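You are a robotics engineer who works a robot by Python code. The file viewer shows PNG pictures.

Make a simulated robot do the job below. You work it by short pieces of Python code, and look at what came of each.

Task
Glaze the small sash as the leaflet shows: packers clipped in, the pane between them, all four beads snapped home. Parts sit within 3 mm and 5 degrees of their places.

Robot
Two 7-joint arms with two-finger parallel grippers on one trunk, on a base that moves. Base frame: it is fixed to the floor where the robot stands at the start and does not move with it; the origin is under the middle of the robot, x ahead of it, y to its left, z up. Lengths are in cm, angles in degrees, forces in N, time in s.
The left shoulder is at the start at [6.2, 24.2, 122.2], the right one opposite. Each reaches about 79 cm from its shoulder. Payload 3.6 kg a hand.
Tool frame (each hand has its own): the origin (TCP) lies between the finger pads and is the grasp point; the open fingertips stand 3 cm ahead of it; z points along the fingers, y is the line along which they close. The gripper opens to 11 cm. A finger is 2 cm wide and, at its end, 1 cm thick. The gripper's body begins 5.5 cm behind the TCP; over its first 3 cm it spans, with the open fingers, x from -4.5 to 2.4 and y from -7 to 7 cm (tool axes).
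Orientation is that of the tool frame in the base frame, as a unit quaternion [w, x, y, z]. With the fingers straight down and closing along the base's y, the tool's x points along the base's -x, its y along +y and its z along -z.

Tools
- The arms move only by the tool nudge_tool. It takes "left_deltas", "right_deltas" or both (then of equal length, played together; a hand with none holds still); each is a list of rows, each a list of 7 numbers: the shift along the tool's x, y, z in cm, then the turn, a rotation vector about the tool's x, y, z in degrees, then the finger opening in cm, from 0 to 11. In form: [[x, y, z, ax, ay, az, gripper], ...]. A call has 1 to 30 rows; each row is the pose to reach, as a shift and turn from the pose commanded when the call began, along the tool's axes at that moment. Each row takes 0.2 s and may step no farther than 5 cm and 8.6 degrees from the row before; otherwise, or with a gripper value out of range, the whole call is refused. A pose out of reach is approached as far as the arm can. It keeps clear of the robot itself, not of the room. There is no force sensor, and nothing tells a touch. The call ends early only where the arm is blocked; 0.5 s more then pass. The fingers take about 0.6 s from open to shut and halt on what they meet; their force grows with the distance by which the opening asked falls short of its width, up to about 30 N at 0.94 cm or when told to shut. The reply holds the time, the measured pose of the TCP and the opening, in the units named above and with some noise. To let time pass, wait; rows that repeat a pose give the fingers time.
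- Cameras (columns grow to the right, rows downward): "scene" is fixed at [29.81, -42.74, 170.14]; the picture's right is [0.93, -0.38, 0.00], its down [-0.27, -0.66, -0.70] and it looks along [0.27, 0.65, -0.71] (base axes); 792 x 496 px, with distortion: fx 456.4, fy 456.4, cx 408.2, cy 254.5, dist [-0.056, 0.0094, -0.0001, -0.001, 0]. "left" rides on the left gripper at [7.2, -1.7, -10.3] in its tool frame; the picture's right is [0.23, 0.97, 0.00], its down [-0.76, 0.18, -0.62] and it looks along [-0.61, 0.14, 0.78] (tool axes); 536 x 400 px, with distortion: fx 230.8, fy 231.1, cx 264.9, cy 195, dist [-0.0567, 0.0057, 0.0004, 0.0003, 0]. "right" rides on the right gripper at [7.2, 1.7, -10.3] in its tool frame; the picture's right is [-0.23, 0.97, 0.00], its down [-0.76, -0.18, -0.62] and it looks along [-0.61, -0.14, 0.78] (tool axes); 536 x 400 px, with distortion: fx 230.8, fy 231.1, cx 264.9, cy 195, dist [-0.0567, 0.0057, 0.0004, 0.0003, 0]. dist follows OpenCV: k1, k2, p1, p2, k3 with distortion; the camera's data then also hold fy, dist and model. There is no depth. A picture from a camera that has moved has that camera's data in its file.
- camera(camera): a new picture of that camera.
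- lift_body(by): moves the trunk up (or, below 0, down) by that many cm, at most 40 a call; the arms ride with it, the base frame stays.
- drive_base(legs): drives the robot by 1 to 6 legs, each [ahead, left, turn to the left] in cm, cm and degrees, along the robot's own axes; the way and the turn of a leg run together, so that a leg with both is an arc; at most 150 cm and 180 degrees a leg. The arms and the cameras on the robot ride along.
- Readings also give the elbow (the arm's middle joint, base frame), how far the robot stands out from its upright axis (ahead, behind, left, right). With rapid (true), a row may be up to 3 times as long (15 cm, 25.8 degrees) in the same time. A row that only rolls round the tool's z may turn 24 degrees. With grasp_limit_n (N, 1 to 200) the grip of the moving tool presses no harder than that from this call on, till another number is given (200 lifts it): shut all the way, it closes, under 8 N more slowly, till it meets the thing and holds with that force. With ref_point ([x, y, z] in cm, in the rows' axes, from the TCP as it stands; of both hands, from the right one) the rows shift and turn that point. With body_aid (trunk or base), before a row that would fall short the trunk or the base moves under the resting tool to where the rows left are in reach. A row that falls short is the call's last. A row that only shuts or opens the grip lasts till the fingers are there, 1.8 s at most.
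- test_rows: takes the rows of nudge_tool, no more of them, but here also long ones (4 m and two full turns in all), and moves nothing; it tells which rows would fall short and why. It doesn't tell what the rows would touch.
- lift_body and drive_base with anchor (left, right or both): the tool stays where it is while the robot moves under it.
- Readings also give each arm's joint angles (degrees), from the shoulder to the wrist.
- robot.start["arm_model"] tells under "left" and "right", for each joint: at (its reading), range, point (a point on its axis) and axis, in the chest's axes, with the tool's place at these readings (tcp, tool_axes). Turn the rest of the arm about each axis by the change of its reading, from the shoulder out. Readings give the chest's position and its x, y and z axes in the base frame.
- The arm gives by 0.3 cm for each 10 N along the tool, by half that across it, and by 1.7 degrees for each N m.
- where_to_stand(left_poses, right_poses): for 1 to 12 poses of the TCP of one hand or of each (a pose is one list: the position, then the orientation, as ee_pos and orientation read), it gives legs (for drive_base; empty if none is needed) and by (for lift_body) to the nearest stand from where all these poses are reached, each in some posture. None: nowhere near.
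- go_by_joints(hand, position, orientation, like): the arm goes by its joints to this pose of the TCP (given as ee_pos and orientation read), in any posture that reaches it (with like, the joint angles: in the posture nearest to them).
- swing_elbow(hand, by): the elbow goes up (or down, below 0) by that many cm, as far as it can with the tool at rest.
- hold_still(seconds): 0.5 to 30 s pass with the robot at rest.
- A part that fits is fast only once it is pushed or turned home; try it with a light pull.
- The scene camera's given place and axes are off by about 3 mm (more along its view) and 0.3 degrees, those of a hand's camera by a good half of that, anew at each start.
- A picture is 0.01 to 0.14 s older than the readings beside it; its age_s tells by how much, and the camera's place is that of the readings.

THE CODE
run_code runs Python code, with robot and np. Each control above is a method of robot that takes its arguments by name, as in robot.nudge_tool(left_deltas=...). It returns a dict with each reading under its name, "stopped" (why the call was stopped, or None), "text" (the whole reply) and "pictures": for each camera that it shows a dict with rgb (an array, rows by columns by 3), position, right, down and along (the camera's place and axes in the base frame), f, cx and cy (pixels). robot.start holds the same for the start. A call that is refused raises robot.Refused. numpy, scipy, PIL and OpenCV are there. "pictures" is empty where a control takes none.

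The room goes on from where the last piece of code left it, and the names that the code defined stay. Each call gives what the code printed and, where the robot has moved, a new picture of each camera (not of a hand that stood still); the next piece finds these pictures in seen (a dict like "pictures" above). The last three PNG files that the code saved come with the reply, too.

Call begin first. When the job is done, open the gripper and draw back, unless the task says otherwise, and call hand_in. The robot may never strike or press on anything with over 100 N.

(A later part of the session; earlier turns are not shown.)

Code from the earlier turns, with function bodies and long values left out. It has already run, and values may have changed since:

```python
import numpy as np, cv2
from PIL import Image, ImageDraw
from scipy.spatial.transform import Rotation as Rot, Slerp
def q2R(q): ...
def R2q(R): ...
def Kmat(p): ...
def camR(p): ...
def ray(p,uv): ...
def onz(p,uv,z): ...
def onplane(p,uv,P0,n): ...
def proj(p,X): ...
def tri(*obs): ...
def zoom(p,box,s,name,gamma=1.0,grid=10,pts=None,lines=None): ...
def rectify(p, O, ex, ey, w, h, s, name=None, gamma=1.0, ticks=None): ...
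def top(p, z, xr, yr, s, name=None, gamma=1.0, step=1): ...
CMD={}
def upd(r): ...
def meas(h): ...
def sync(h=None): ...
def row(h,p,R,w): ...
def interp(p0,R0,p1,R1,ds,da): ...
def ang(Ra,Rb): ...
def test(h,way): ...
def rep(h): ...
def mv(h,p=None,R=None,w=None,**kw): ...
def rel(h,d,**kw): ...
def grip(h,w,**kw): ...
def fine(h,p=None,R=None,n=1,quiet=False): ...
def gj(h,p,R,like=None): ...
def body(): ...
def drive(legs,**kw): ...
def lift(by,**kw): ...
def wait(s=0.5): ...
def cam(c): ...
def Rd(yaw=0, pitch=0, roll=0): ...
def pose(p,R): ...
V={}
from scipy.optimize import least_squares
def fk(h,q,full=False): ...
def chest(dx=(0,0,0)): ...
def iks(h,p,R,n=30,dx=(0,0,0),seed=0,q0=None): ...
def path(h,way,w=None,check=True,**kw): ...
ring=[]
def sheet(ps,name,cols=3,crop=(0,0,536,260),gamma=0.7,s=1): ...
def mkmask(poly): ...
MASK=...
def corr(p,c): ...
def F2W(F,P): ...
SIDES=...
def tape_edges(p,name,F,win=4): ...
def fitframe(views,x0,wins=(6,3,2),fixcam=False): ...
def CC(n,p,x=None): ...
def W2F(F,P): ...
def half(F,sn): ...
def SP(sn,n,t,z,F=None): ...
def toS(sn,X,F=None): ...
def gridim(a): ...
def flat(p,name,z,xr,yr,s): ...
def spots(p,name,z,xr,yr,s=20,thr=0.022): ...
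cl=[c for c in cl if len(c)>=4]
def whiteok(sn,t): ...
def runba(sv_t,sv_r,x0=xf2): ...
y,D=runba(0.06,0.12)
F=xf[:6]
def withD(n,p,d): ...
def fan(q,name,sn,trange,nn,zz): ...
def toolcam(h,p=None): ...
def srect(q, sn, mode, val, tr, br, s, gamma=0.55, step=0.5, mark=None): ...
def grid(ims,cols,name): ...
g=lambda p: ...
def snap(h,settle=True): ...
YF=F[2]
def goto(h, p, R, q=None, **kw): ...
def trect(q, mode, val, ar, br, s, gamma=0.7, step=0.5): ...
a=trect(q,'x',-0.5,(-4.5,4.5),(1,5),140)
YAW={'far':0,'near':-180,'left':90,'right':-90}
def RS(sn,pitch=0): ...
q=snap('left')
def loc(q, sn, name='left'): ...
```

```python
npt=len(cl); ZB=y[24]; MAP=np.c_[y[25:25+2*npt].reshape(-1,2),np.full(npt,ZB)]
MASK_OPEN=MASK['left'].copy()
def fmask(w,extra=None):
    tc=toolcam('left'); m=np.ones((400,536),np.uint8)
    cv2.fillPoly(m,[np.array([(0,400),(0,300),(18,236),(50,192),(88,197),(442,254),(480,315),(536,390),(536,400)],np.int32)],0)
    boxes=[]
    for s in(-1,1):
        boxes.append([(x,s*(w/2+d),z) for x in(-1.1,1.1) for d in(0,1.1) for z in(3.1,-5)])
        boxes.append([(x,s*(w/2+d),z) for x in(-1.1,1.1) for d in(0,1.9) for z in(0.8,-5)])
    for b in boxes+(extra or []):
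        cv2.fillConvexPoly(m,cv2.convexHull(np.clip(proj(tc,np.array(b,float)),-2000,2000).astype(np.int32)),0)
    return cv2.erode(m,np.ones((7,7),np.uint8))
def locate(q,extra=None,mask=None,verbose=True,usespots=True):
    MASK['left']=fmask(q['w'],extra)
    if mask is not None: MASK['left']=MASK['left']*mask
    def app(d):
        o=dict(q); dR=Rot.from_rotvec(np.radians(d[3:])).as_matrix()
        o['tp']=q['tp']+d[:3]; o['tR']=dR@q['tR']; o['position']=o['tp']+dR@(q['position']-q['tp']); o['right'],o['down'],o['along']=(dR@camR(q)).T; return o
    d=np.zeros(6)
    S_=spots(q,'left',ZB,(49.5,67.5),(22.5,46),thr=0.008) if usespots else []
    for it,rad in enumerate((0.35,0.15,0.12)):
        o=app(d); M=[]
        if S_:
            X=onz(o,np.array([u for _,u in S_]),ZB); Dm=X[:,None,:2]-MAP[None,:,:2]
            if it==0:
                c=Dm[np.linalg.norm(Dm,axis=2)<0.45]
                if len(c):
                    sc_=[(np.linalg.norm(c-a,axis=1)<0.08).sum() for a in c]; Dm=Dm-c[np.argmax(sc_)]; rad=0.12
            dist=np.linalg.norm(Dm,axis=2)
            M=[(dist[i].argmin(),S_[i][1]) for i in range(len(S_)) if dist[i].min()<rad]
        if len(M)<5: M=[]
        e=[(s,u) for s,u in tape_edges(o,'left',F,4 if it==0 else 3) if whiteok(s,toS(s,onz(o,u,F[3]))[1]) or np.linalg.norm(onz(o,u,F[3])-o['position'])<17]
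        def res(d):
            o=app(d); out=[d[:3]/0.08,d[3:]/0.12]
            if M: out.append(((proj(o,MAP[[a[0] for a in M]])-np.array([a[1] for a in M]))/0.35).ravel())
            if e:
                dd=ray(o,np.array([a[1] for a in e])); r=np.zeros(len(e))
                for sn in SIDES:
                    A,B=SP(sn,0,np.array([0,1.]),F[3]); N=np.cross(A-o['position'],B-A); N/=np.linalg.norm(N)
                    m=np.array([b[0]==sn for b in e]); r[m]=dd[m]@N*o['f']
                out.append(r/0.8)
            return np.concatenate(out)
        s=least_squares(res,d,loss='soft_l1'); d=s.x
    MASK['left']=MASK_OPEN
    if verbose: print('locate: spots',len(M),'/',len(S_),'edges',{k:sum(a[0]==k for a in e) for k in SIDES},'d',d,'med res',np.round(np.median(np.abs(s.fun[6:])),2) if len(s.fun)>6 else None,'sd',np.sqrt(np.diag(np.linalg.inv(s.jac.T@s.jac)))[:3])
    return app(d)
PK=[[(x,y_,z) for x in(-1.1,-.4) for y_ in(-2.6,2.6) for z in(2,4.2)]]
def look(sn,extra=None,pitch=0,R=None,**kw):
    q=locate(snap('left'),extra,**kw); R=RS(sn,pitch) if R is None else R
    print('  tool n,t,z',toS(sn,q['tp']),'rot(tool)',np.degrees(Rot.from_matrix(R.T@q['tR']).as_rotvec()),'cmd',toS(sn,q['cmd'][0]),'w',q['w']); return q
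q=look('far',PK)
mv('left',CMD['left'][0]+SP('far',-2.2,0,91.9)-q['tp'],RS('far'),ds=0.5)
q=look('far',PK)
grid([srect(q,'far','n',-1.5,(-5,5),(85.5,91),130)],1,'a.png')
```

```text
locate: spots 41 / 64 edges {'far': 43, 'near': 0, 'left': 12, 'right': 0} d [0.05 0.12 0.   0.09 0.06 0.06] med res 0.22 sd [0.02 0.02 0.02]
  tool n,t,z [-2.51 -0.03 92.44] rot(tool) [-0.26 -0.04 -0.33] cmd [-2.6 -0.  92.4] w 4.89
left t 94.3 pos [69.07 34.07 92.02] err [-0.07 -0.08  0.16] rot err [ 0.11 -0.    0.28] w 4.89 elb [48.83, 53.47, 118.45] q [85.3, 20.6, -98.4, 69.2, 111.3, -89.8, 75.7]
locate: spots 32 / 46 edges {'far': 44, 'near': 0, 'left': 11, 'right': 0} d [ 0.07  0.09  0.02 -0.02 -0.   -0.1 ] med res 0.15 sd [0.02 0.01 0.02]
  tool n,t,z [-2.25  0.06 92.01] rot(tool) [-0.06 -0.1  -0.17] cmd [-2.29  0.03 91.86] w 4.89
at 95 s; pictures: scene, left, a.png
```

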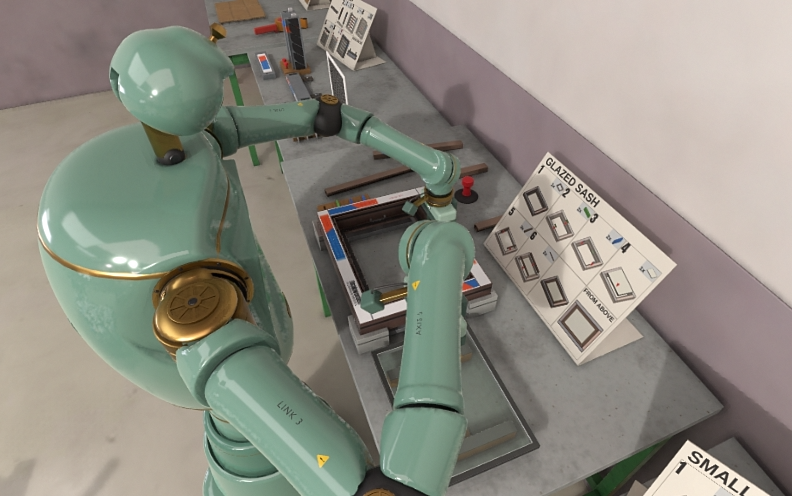

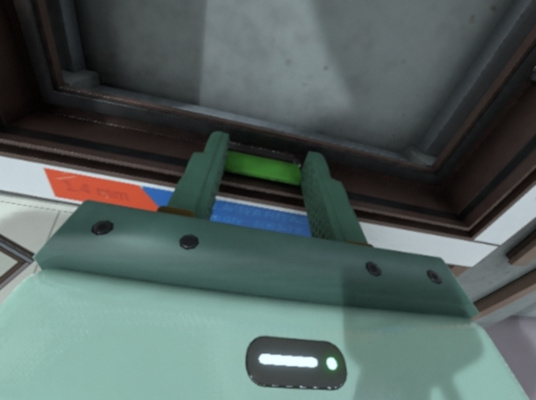

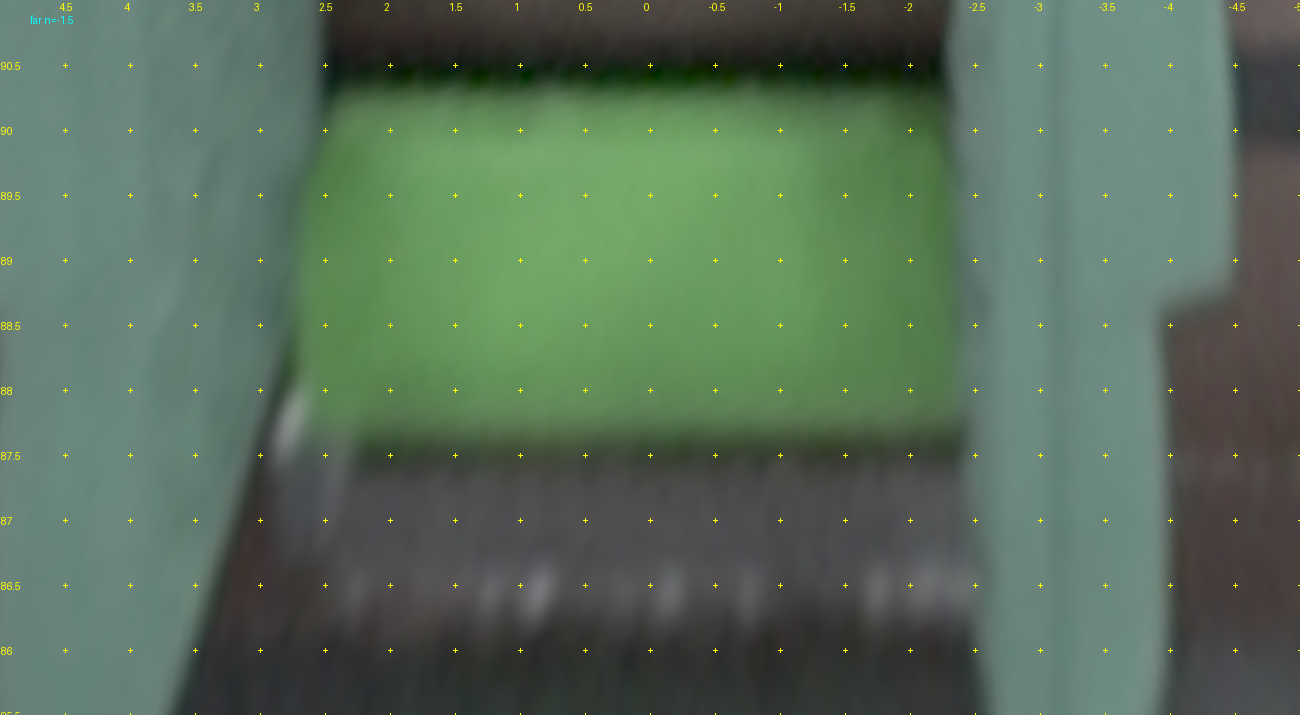

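```python
def step(sn,q,n,t,z,pitch=0,ds=0.3,**kw):
    return mv('left',q['cmd'][0]+SP(sn,n,t,z)-q['tp'],None,ds=ds,**kw)
step('far',q,-2.03,-0.05,91.8)
q=look('far',PK); a=srect(q,'far','n',-1.5,(-5,5),(85.5,91),110)
c0=CMD['left'][0].copy(); z0=q['tp'][2]
rel('left',(0,0,91.0-z0),ds=0.2)
q=look('far',PK); b=srect(q,'far','n',-1.5,(-5,5),(85.5,91),110)
grid([a,b],1,'a.png')
grid([trect(q,'x',-0.5,(-4.5,4.5),(1,5.5),110)],1,'b.png')
```

```text
left t 95.4 pos [69.26 34.01 91.78] err [-0.1  -0.02  0.13] rot err [0.12 0.11 0.16] w 4.89 elb [49.06, 53.0, 118.31] q [85.0, 20.0, -98.4, 68.3, 111.3, -89.8, 75.2]
locate: spots 36 / 52 edges {'far': 45, 'near': 0, 'left': 10, 'right': 0} d [ 0.12  0.06 -0.02 -0.02 -0.01 -0.15] med res 0.25 sd [0.02 0.01 0.02]
  tool n,t,z [-2.08 -0.05 91.81] rot(tool) [-0.13  0.09 -0.06] cmd [-2.07 -0.08 91.65] w 4.89
left t 97.3 pos [69.31 33.96 90.91] err [-0.05 -0.07  0.07] rot err [-0.    0.    0.16] w 4.89 elb [49.11, 53.08, 118.18] q [85.4, 19.6, -100.2, 67.8, 111.5, -87.7, 74.3]
locate: spots 38 / 48 edges {'far': 47, 'near': 0, 'left': 7, 'right': 0} d [-0.04  0.    0.01 -0.03  0.01 -0.1 ] med res 0.26 sd [0.02 0.01 0.02]
  tool n,t,z [-2.09 -0.1  90.91] rot(tool) [-0.08 -0.01 -0.13] cmd [-2.07 -0.08 90.84] w 4.89
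at 98 s; pictures: scene, left, a.png, b.png
```

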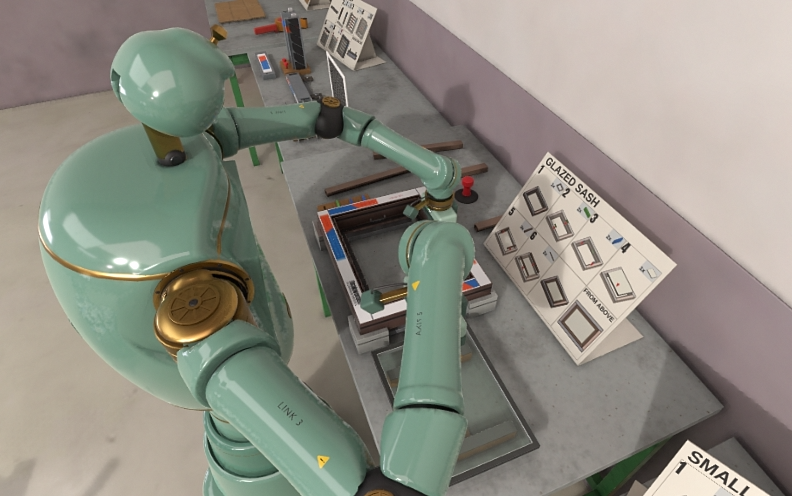

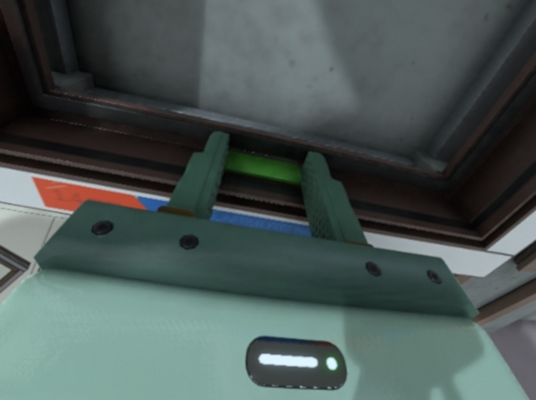

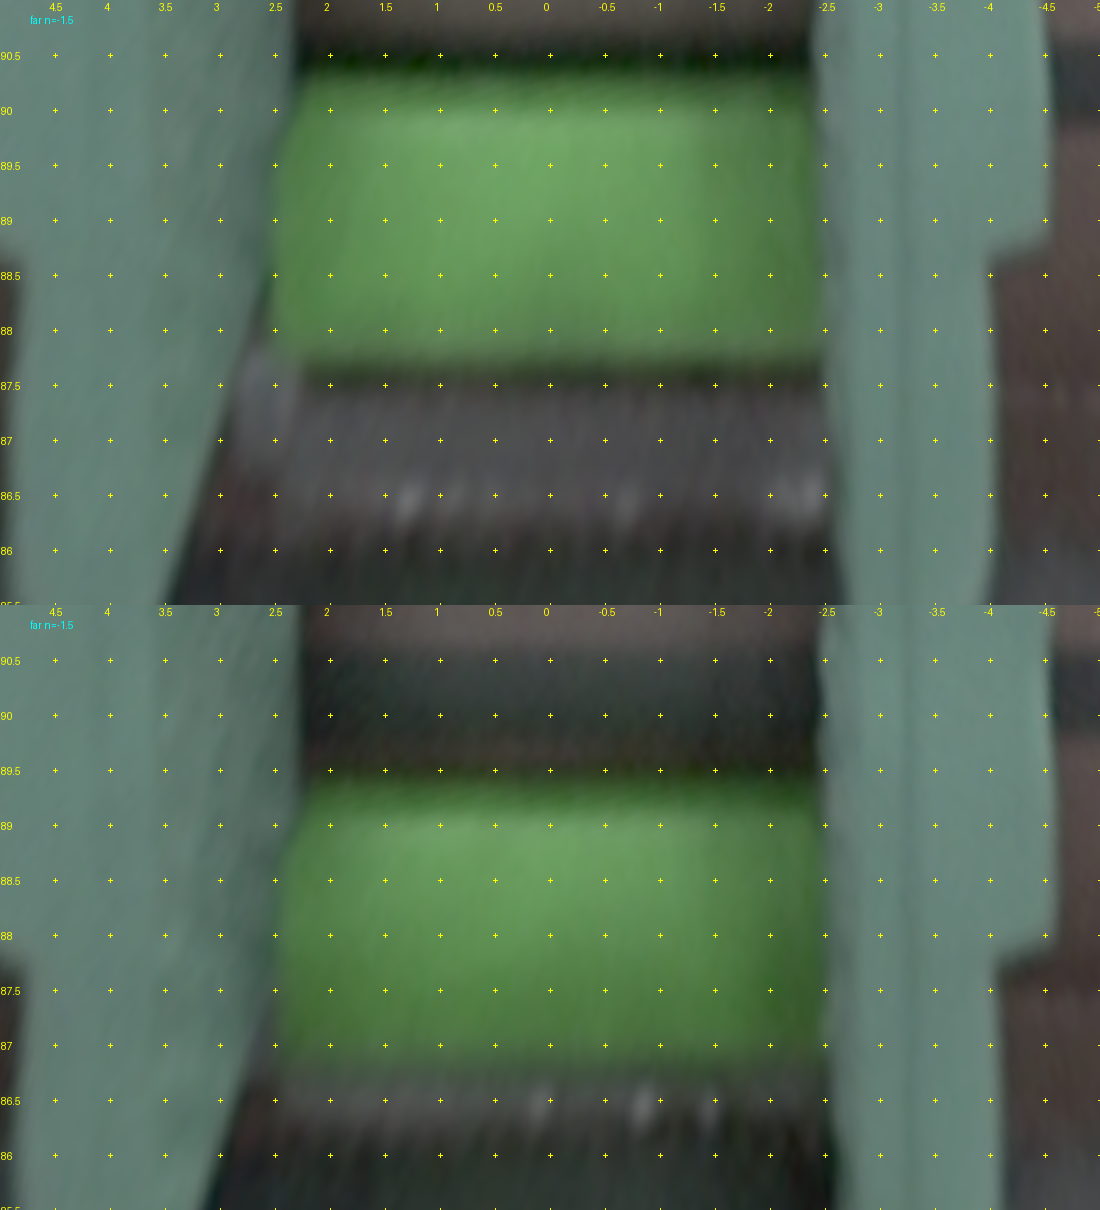

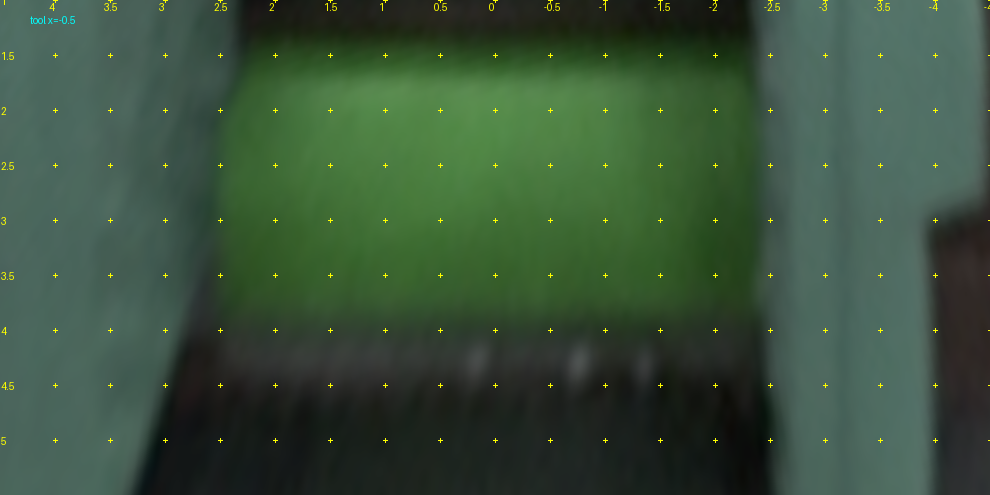

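```python
ims=[]
for k,dz in enumerate((-0.25,-0.2,-0.2,-0.2)):
    rel('left',SIDES['far'][0]*(0.06 if k==0 else 0)+[0,0,dz],ds=0.2,quiet=True)
    q=look('far',PK,verbose=False); ims.append(srect(q,'far','n',-1.5,(-4,4),(85.5,90),95))
grid(ims,2,'a.png')
```

```text
tool n,t,z [-2.07 -0.09 90.75] rot(tool) [-0.03  0.13 -0.02] cmd [-2.01 -0.08 90.59] w 4.89
  tool n,t,z [-2.08 -0.09 90.76] rot(tool) [-0.07  0.04 -0.11] cmd [-2.01 -0.08 90.39] w 4.89
  tool n,t,z [-2.07 -0.08 90.74] rot(tool) [-0.08 -0.12 -0.27] cmd [-2.01 -0.08 90.19] w 4.89
  tool n,t,z [-2.07 -0.08 90.73] rot(tool) [-0.1  -0.22 -0.37] cmd [-2.01 -0.08 89.99] w 4.89
at 102 s; pictures: scene, a.png
```

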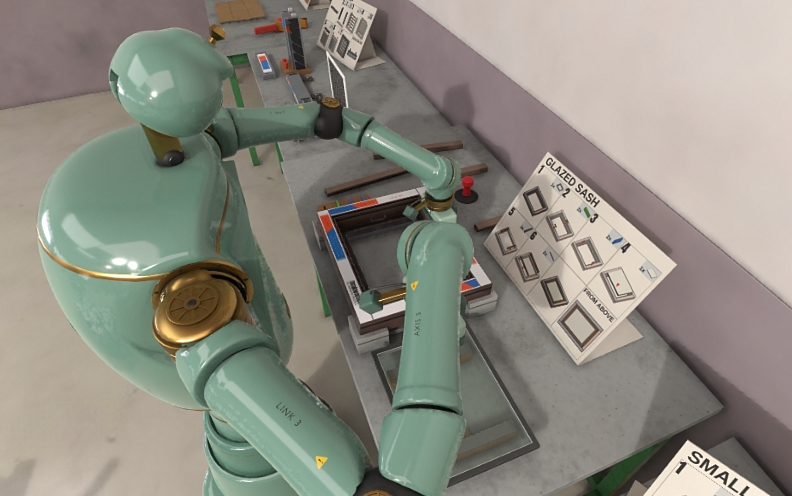

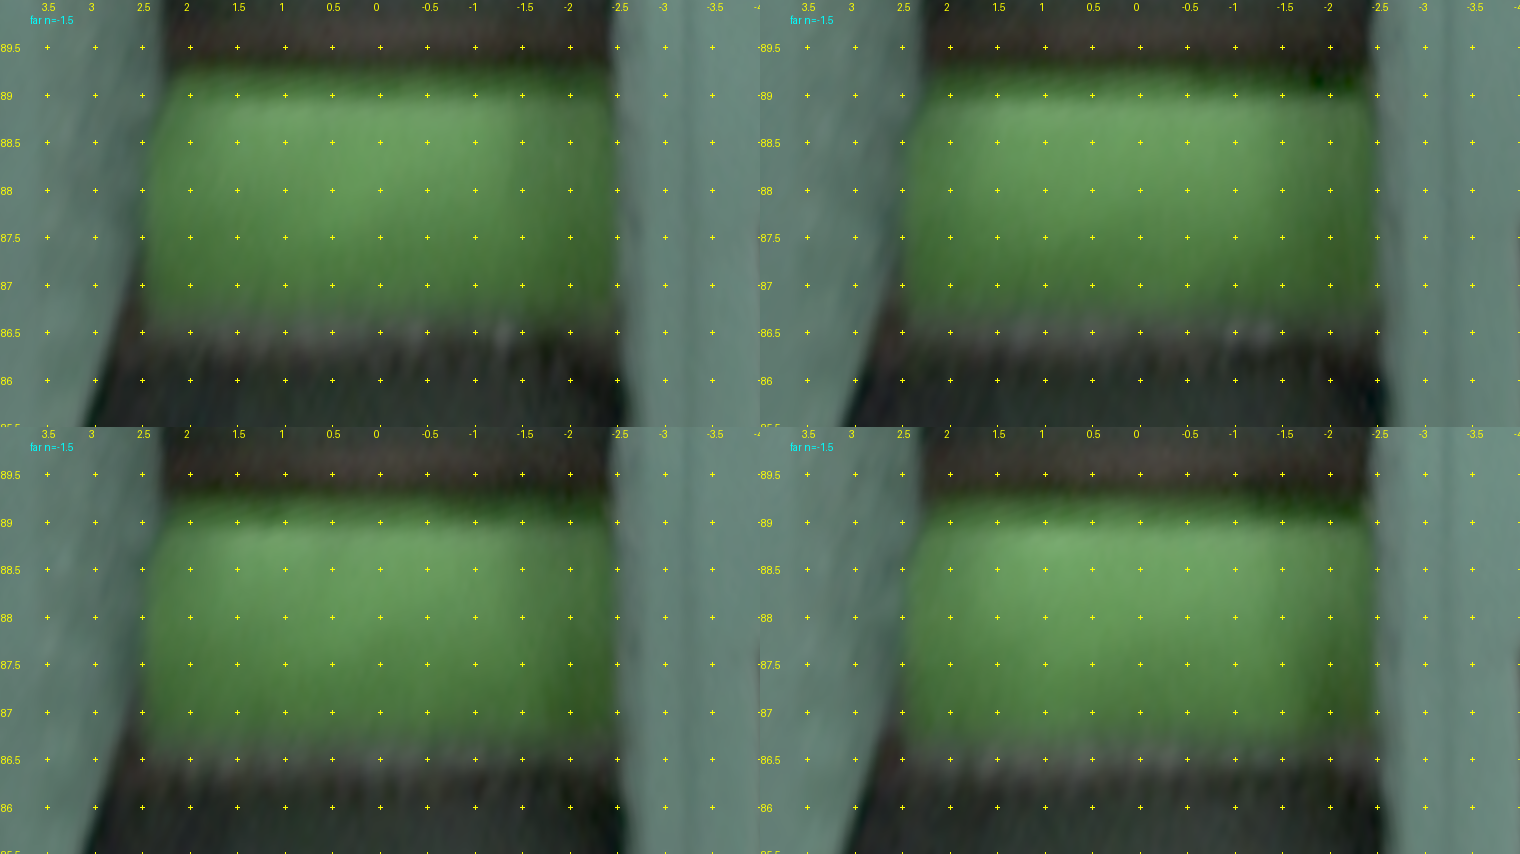

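```python
for dz in (0.6,0.15,0.15):
    rel('left',[0,0,dz],ds=0.2,quiet=True)
    q=look('far',PK,verbose=False)
```

```text
tool n,t,z [-2.06 -0.07 90.74] rot(tool) [-0.01 -0.11 -0.28] cmd [-2.01 -0.08 90.59] w 4.89
  tool n,t,z [-2.05 -0.08 90.72] rot(tool) [-0.06 -0.04 -0.32] cmd [-2.01 -0.08 90.74] w 4.89
  tool n,t,z [-2.   -0.02 91.  ] rot(tool) [-0.21 -0.08 -0.15] cmd [-2.01 -0.08 90.89] w 4.89
at 105 s; pictures: scene, left
```

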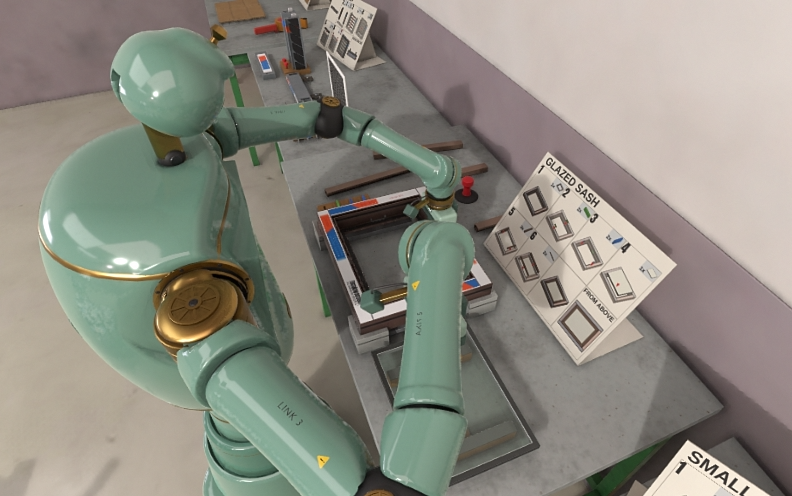

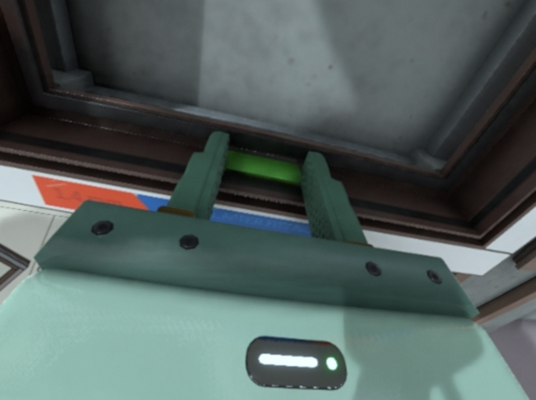

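```python
grid([ims[-1],srect(q,'far','n',-1.5,(-4,4),(85.5,90),95),trect(V['g1c'],'x',-0.5,(-4,4),(1,5.5),95),trect(q,'x',-0.5,(-4,4),(1,5.5),95)],2,'a.png')
```

```text
at 105 s; pictures: a.png
```

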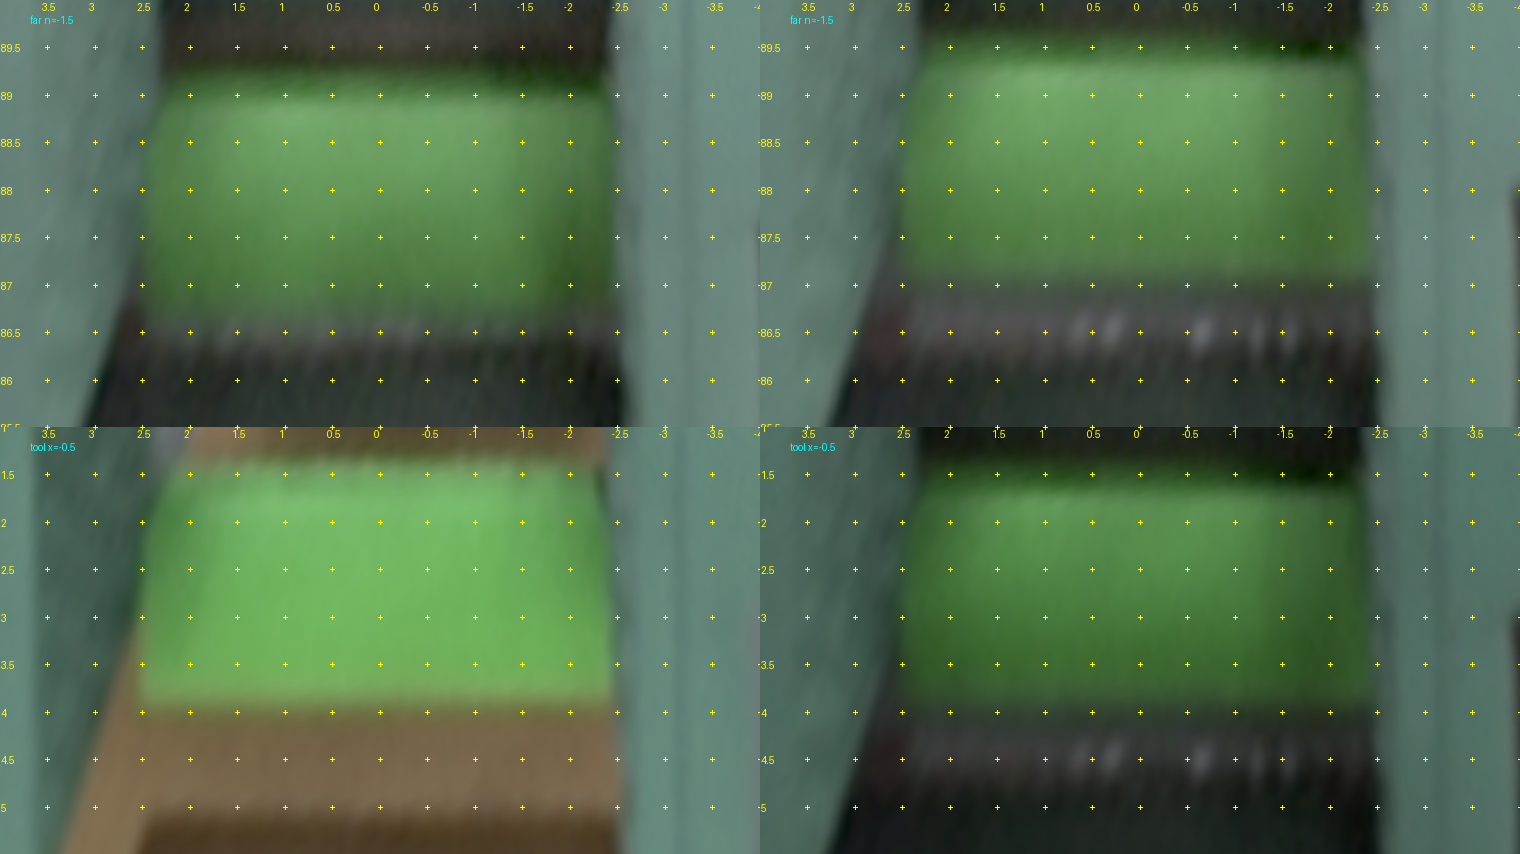

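```python
grip('left',0,grasp_limit_n=30,quiet=True)
def zto(z,sn='far',extra=PK):
    mv('left',np.r_[CMD['left'][0][:2],z],ds=0.2,quiet=True); return look(sn,extra,verbose=False)
for z in (91.05,90.95,90.85,90.75,90.65,90.55,90.3,90.0,89.8,89.6): q=zto(z)
grid([ims[-1],srect(q,'far','n',-1.5,(-4,4),(85.5,90),95),trect(V['g1c'],'x',-0.5,(-4,4),(1,5.5),95),trect(q,'x',-0.5,(-4,4),(1,5.5),95)],2,'a.png')
```

```text
tool n,t,z [-2.01 -0.03 91.12] rot(tool) [-0.21 -0.02 -0.18] cmd [-2.01 -0.08 91.05] w 4.87
  tool n,t,z [-2.01 -0.04 91.01] rot(tool) [-0.18 -0.06 -0.14] cmd [-2.01 -0.08 90.95] w 4.87
  tool n,t,z [-2.02 -0.03 90.99] rot(tool) [-0.12 -0.11 -0.08] cmd [-2.01 -0.08 90.85] w 4.87
  tool n,t,z [-2.03 -0.04 90.86] rot(tool) [ 0.02 -0.14  0.05] cmd [-2.01 -0.08 90.75] w 4.87
  tool n,t,z [-2.01 -0.06 90.71] rot(tool) [-0.15 -0.06 -0.13] cmd [-2.01 -0.08 90.65] w 4.87
  tool n,t,z [-2.01 -0.07 90.7 ] rot(tool) [-0.12 -0.09 -0.12] cmd [-2.01 -0.08 90.55] w 4.87
  tool n,t,z [-2.   -0.07 90.67] rot(tool) [-0.06 -0.14 -0.12] cmd [-2.01 -0.08 90.3 ] w 4.87
  tool n,t,z [-2.   -0.1  90.67] rot(tool) [-0.05 -0.23 -0.08] cmd [-2.01 -0.08 90.  ] w 4.87
  tool n,t,z [-2.03 -0.09 90.67] rot(tool) [ 0.04 -0.44 -0.1 ] cmd [-2.01 -0.08 89.8 ] w 4.87
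  tool n,t,z [-2.01 -0.11 90.66] rot(tool) [-0.08 -0.48 -0.06] cmd [-2.01 -0.08 89.6 ] w 4.87
at 115 s; pictures: scene, left, a.png
```

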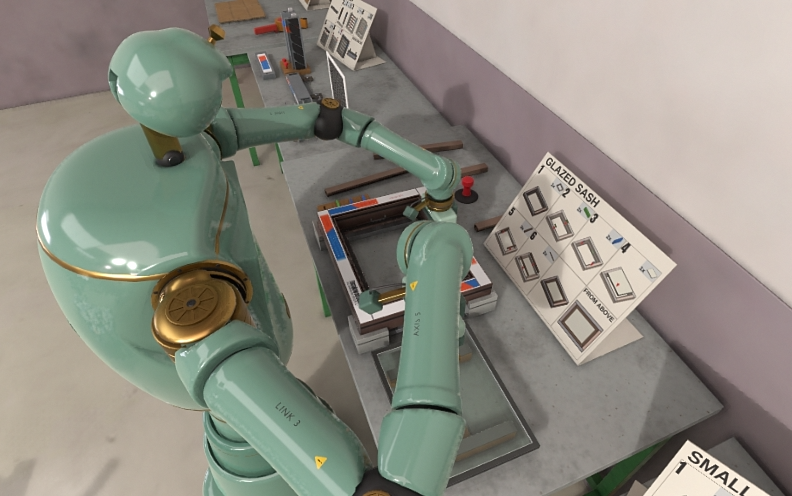

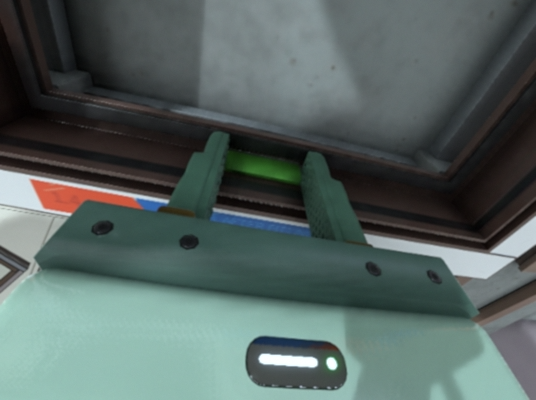

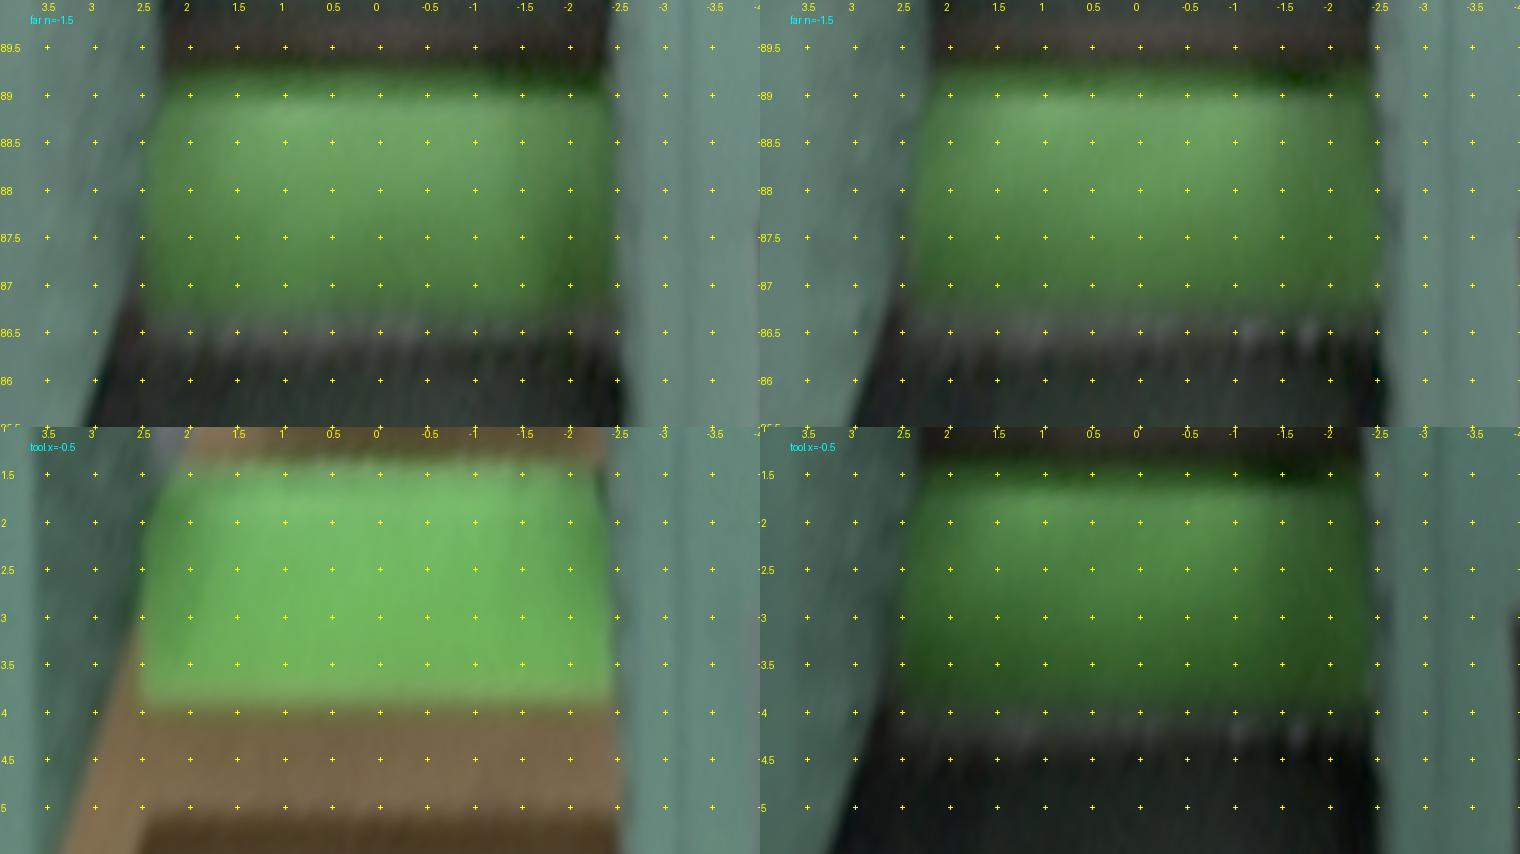

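```python
for z in (90.55,90.65,90.72,90.78,90.84):
    q=zto(z)
    if q['tp'][2]>90.8: break
```

```text
tool n,t,z [-2.   -0.11 90.7 ] rot(tool) [-0.14 -0.06 -0.05] cmd [-2.01 -0.08 90.55] w 4.87
  tool n,t,z [-2.   -0.05 90.73] rot(tool) [-0.09 -0.04 -0.05] cmd [-2.01 -0.08 90.65] w 4.87
  tool n,t,z [-2.   -0.06 90.78] rot(tool) [-0.2   0.   -0.09] cmd [-2.01 -0.08 90.72] w 4.87
  tool n,t,z [-2.02 -0.07 90.85] rot(tool) [-0.11 -0.07 -0.02] cmd [-2.01 -0.08 90.78] w 4.87
at 120 s; pictures: scene
```

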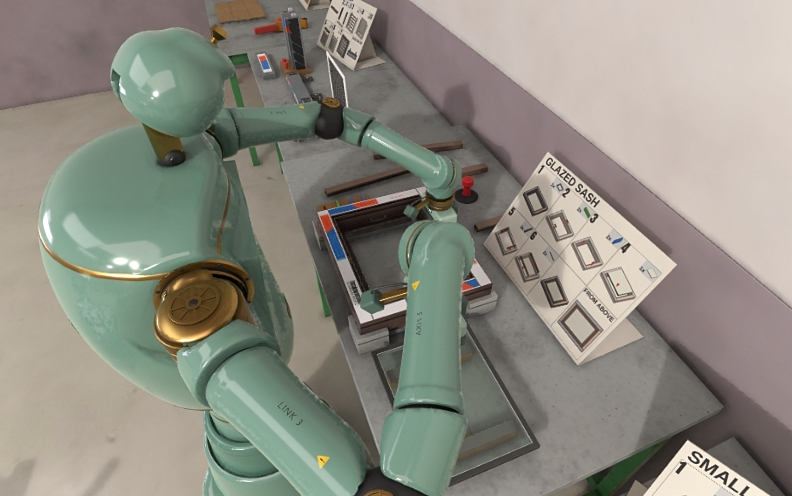

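```python
print('up')
for z in (91.0,91.2,91.9): q=zto(z)
print('down')
for z in (91.3,91.1,91.0,90.9,90.8,90.7,90.6,90.5,90.0): q=zto(z)
print('up')
for z in (90.55,90.65,90.72,90.78):
    q=zto(z)
    if q['tp'][2]>90.8: break
```

```text
up
  tool n,t,z [-2.   -0.06 91.01] rot(tool) [-0.2  -0.02 -0.1 ] cmd [-2.01 -0.08 91.  ] w 4.87
  tool n,t,z [-2.   -0.07 91.23] rot(tool) [-0.17 -0.04 -0.06] cmd [-2.01 -0.08 91.2 ] w 4.87
  tool n,t,z [-2.04 -0.03 91.96] rot(tool) [-0.02 -0.13 -0.04] cmd [-2.01 -0.08 91.9 ] w 4.87
down
  tool n,t,z [-2.02 -0.13 91.42] rot(tool) [-0.09 -0.16 -0.07] cmd [-2.01 -0.08 91.3 ] w 4.87
  tool n,t,z [-2.   -0.13 91.2 ] rot(tool) [-0.25 -0.09 -0.24] cmd [-2.01 -0.08 91.1 ] w 4.87
  tool n,t,z [-2.   -0.11 91.07] rot(tool) [-0.13 -0.04 -0.06] cmd [-2.01 -0.08 91.  ] w 4.87
  tool n,t,z [-2.02 -0.11 90.97] rot(tool) [-0.09 -0.08 -0.03] cmd [-2.01 -0.08 90.9 ] w 4.87
  tool n,t,z [-2.02 -0.11 90.94] rot(tool) [-0.08 -0.09 -0.01] cmd [-2.01 -0.08 90.8 ] w 4.87
  tool n,t,z [-2.01 -0.11 90.81] rot(tool) [-0.11 -0.06 -0.08] cmd [-2.01 -0.08 90.7 ] w 4.87
  tool n,t,z [-2.   -0.11 90.78] rot(tool) [-0.13 -0.06 -0.05] cmd [-2.01 -0.08 90.6 ] w 4.87
  tool n,t,z [-2.03 -0.07 90.7 ] rot(tool) [-0.13 -0.11 -0.14] cmd [-2.01 -0.08 90.5 ] w 4.87
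  tool n,t,z [-2.04 -0.08 90.69] rot(tool) [-0.15 -0.23 -0.19] cmd [-2.01 -0.08 90.  ] w 4.87
up
  tool n,t,z [-2.05 -0.06 90.72] rot(tool) [-0.13 -0.11 -0.25] cmd [-2.01 -0.08 90.55] w 4.87
  tool n,t,z [-2.04 -0.07 90.71] rot(tool) [-0.14 -0.06 -0.19] cmd [-2.01 -0.08 90.65] w 4.87
  tool n,t,z [-2.04 -0.05 90.71] rot(tool) [-0.11 -0.03 -0.21] cmd [-2.01 -0.08 90.72] w 4.87
  tool n,t,z [-2.04 -0.05 90.71] rot(tool) [-0.07  0.03 -0.11] cmd [-2.01 -0.08 90.78] w 4.87
at 136 s; pictures: scene
```

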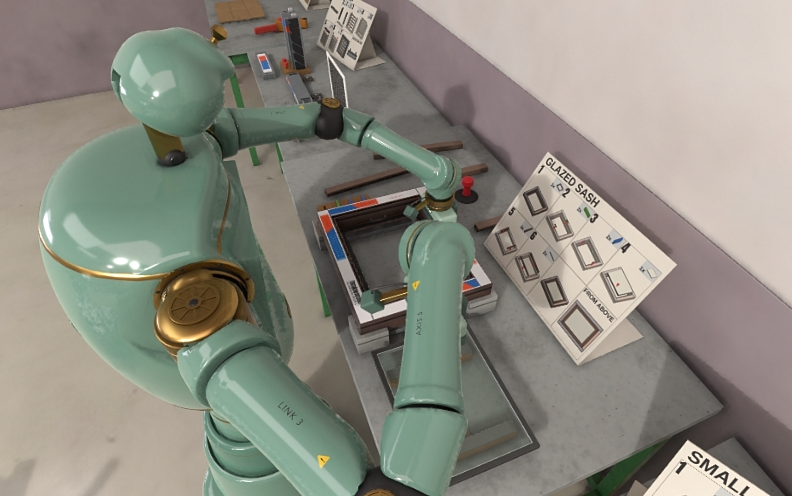

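```python
q=zto(90.5)
grip('left',5.9,quiet=True); wait()
path('left',[(CMD['left'][0]+[-0.5,0,0.5],None),(CMD['left'][0]+[-3,0,2],None)],ds=1)
q=look('far'); V['g1done']=q
grid([srect(q,'far','n',-1.5,(-4,4),(85.5,90),130)],1,'a.png')
```

```text
tool n,t,z [-2.03 -0.06 90.71] rot(tool) [-0.12 -0.04 -0.18] cmd [-2.01 -0.08 90.5 ] w 4.87
left t 139.8 pos [66.38 34.03 92.49] err [-0.04 -0.   -0.01] rot err [ 0.11 -0.    0.16] w 5.9 elb [48.42, 55.49, 119.41] q [87.4, 24.4, -100.6, 79.7, 111.0, -89.2, 82.0]
locate: spots 58 / 83 edges {'far': 5, 'near': 0, 'left': 19, 'right': 0} d [ 0.05  0.01 -0.    0.07  0.02  0.  ] med res 0.51 sd [0.02 0.02 0.02]
  tool n,t,z [-5.01 -0.09 92.56] rot(tool) [-0.15  0.03 -0.23] cmd [-5.01 -0.13 92.5 ] w 5.9
at 140 s; pictures: scene, left, a.png
```

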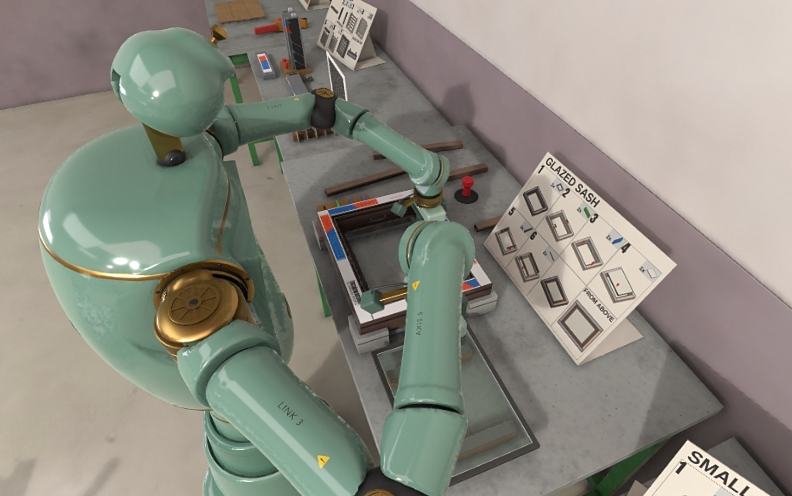

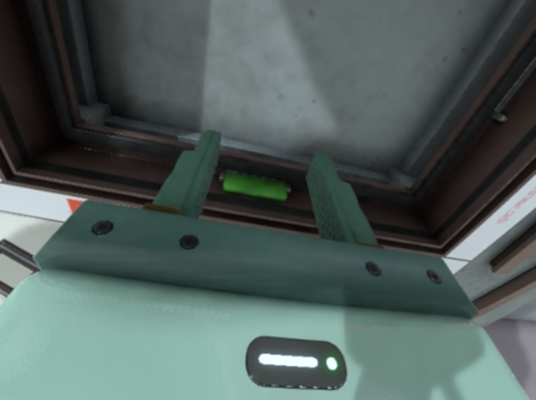

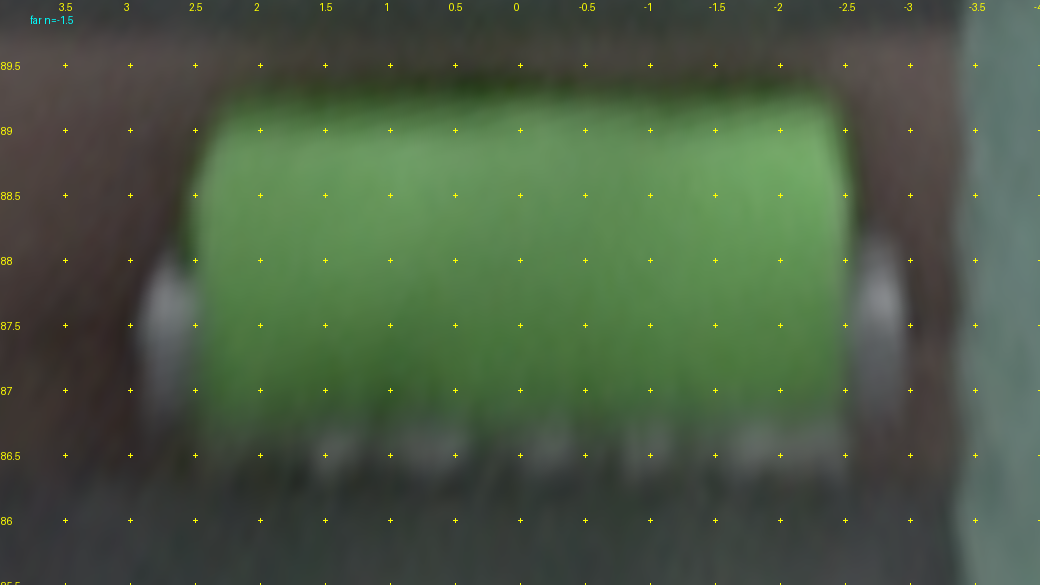

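```python
def pk_meas(q,color,x0):
    # far top edge (tool x) and centre (tool y) of the packer whose far edge is expected at base x0
    s=50; zt=q['tp'][2]-84.62
    a,b=np.meshgrid(np.arange(-3.2,3.2,1/s),np.arange(-2.2,0.4,1/s))
    c=q['tp']+np.stack([b,a,a*0+zt],-1)@q['tR'].T
    U=proj(q,c).astype(np.float32); im=cv2.remap(q['rgb'].astype(np.float32),U[...,0],U[...,1],cv2.INTER_CUBIC)
    sc_=(im[...,1]-(im[...,0]+im[...,2])/2) if color=='g' else (im[...,2]-im[...,0])
    pr=sc_[:,np.abs(a[0])<1.2].mean(1); lo=pr[:15].mean(); hi=pr.max(); i=np.argmax(pr>(lo+hi)/2); xe=b[i,0]
    pr=sc_[i+12:i+22].mean(0); m=pr>(np.median(pr[np.abs(a[0])<1])+lo)/2
    j0=j1=len(m)//2
    while j0>0 and m[j0-1]: j0-=1
    while j1<len(m)-1 and m[j1+1]: j1+=1
    return xe,(a[0,j0]+a[0,j1])/2,a[0,j1]-a[0,j0]
print(pk_meas(V['g1b'],'g',47))
def pk_hover(x,y_,L,color):
    path('left',[(np.r_[CMD['left'][0][:2],98],None),((x-1,y_,98),Rd(YF)),((x-1,y_,88.5),Rd(YF))],w=L+1.3,ds=2.5,da=8,quiet=True)
    q=snap('left'); xe,yc,l=pk_meas(q,color,x); print(q['tp'],'edge',xe,'centre',yc,'len',l)
    mv('left',CMD['left'][0]+q['tR']@[xe+1.02,yc,0]+[0,0,86.72-q['tp'][2]],ds=0.7,quiet=True)
    q=snap('left'); xe,yc,l=pk_meas(q,color,x); print(q['tp'],'edge',xe,'centre',yc,'len',l)
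    grid([trect(q,'z',2.1,(-4.5,4.5),(-2,2),110),trect(q,'x',-0.5,(-4.5,4.5),(1,5),110)],1,'a.png')
    return q,xe,yc
q,xe,yc=pk_hover(51.05,62.88,5.0,'g')
```

```text
(np.float64(-0.859999999999999), np.float64(-0.06999999999999762), np.float64(4.820000000000004))
[49.89 62.77 88.71] edge -1.0999999999999992 centre 0.08000000000000274 len 4.880000000000004
[49.88 62.85 86.67] edge -1.0199999999999991 centre 0.010000000000002451 len 4.820000000000004
at 147 s; pictures: scene, left, a.png
```

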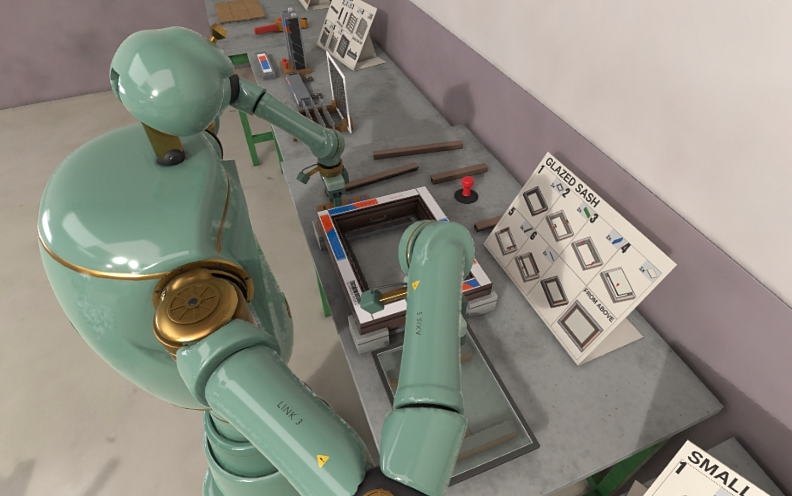

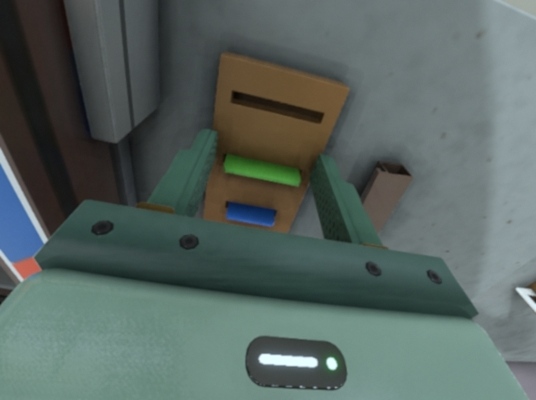

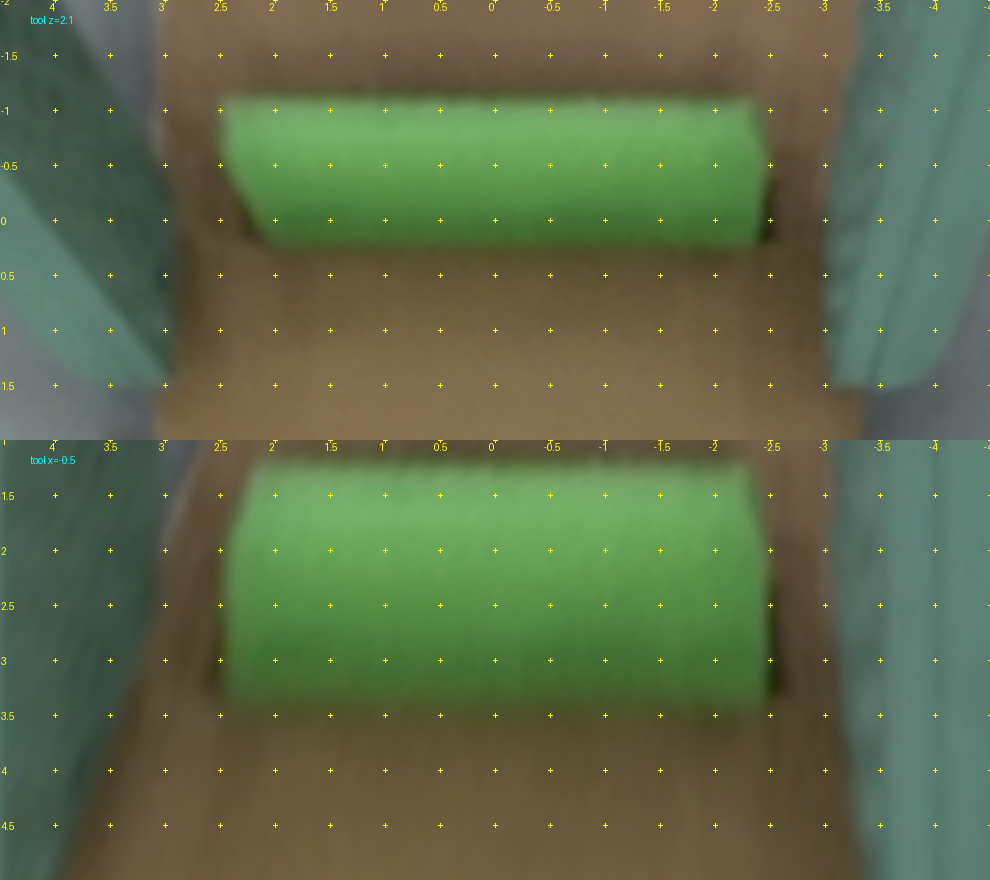

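```python
rel('left',(0.05,0,0.04),quiet=True)
def pk_lift():
    grip('left',0,grasp_limit_n=24,quiet=True); wait()
    rel('left',(0,0,3),ds=0.6,quiet=True)
    q=snap('left'); print(q['tp'],q['w']); return q
q=pk_lift(); a=trect(q,'x',-0.5,(-4,4),(1,5.5),95)
path('left',[(np.r_[CMD['left'][0][:2],98],None),((56,45,99),Rd(-90)),(SP('near',-4.0,0,98),RS('near')),(SP('near',-2.6,0,92.4),RS('near'))],ds=2.5,da=8)
q=look('near',PK)
step('near',q,-2.2,0,91.9); q=look('near',PK)
grid([a,trect(q,'x',-0.5,(-4,4),(1,5.5),95),srect(q,'near','n',-1.5,(-4,4),(85.5,90.5),95),srect(g(ring[2]),'near','n',-1.5,(-4,4),(85.5,90.5),95)],2,'a.png')
```

```text
[50.05 62.89 89.68] 4.89
left t 158.0 pos [48.06 34.33 92.31] err [-0.08 -0.1  -0.09] rot err [ 0.23 -0.35  0.28] w 4.89 elb [43.47, 62.27, 115.31] q [75.9, 39.3, -94.6, 124.7, 99.2, -102.9, -61.6]
locate: spots 29 / 54 edges {'far': 0, 'near': 33, 'left': 0, 'right': 12} d [-0.01  0.19  0.07  0.1  -0.25  0.05] med res 0.39 sd [0.04 0.02 0.03]
  tool n,t,z [-2.48 -0.07 92.5 ] rot(tool) [ 0.35  0.58 -0.3 ] cmd [-2.6 -0.  92.4] w 4.89
left t 159.4 pos [47.9  34.19 91.79] err [ 0.04 -0.18 -0.01] rot err [ 0.23 -0.35  0.28] w 4.89 elb [43.75, 62.43, 114.88] q [75.0, 39.0, -94.9, 124.5, 98.0, -102.5, -61.6]
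locate: spots 31 / 54 edges {'far': 0, 'near': 34, 'left': 0, 'right': 10} d [-0.03  0.12  0.04  0.08 -0.18  0.01] med res 0.46 sd [0.03 0.02 0.03]
  tool n,t,z [-2.28  0.05 91.89] rot(tool) [ 0.39  0.5  -0.28] cmd [-2.32  0.07 91.8 ] w 4.89
at 160 s; pictures: scene, left, a.png
```

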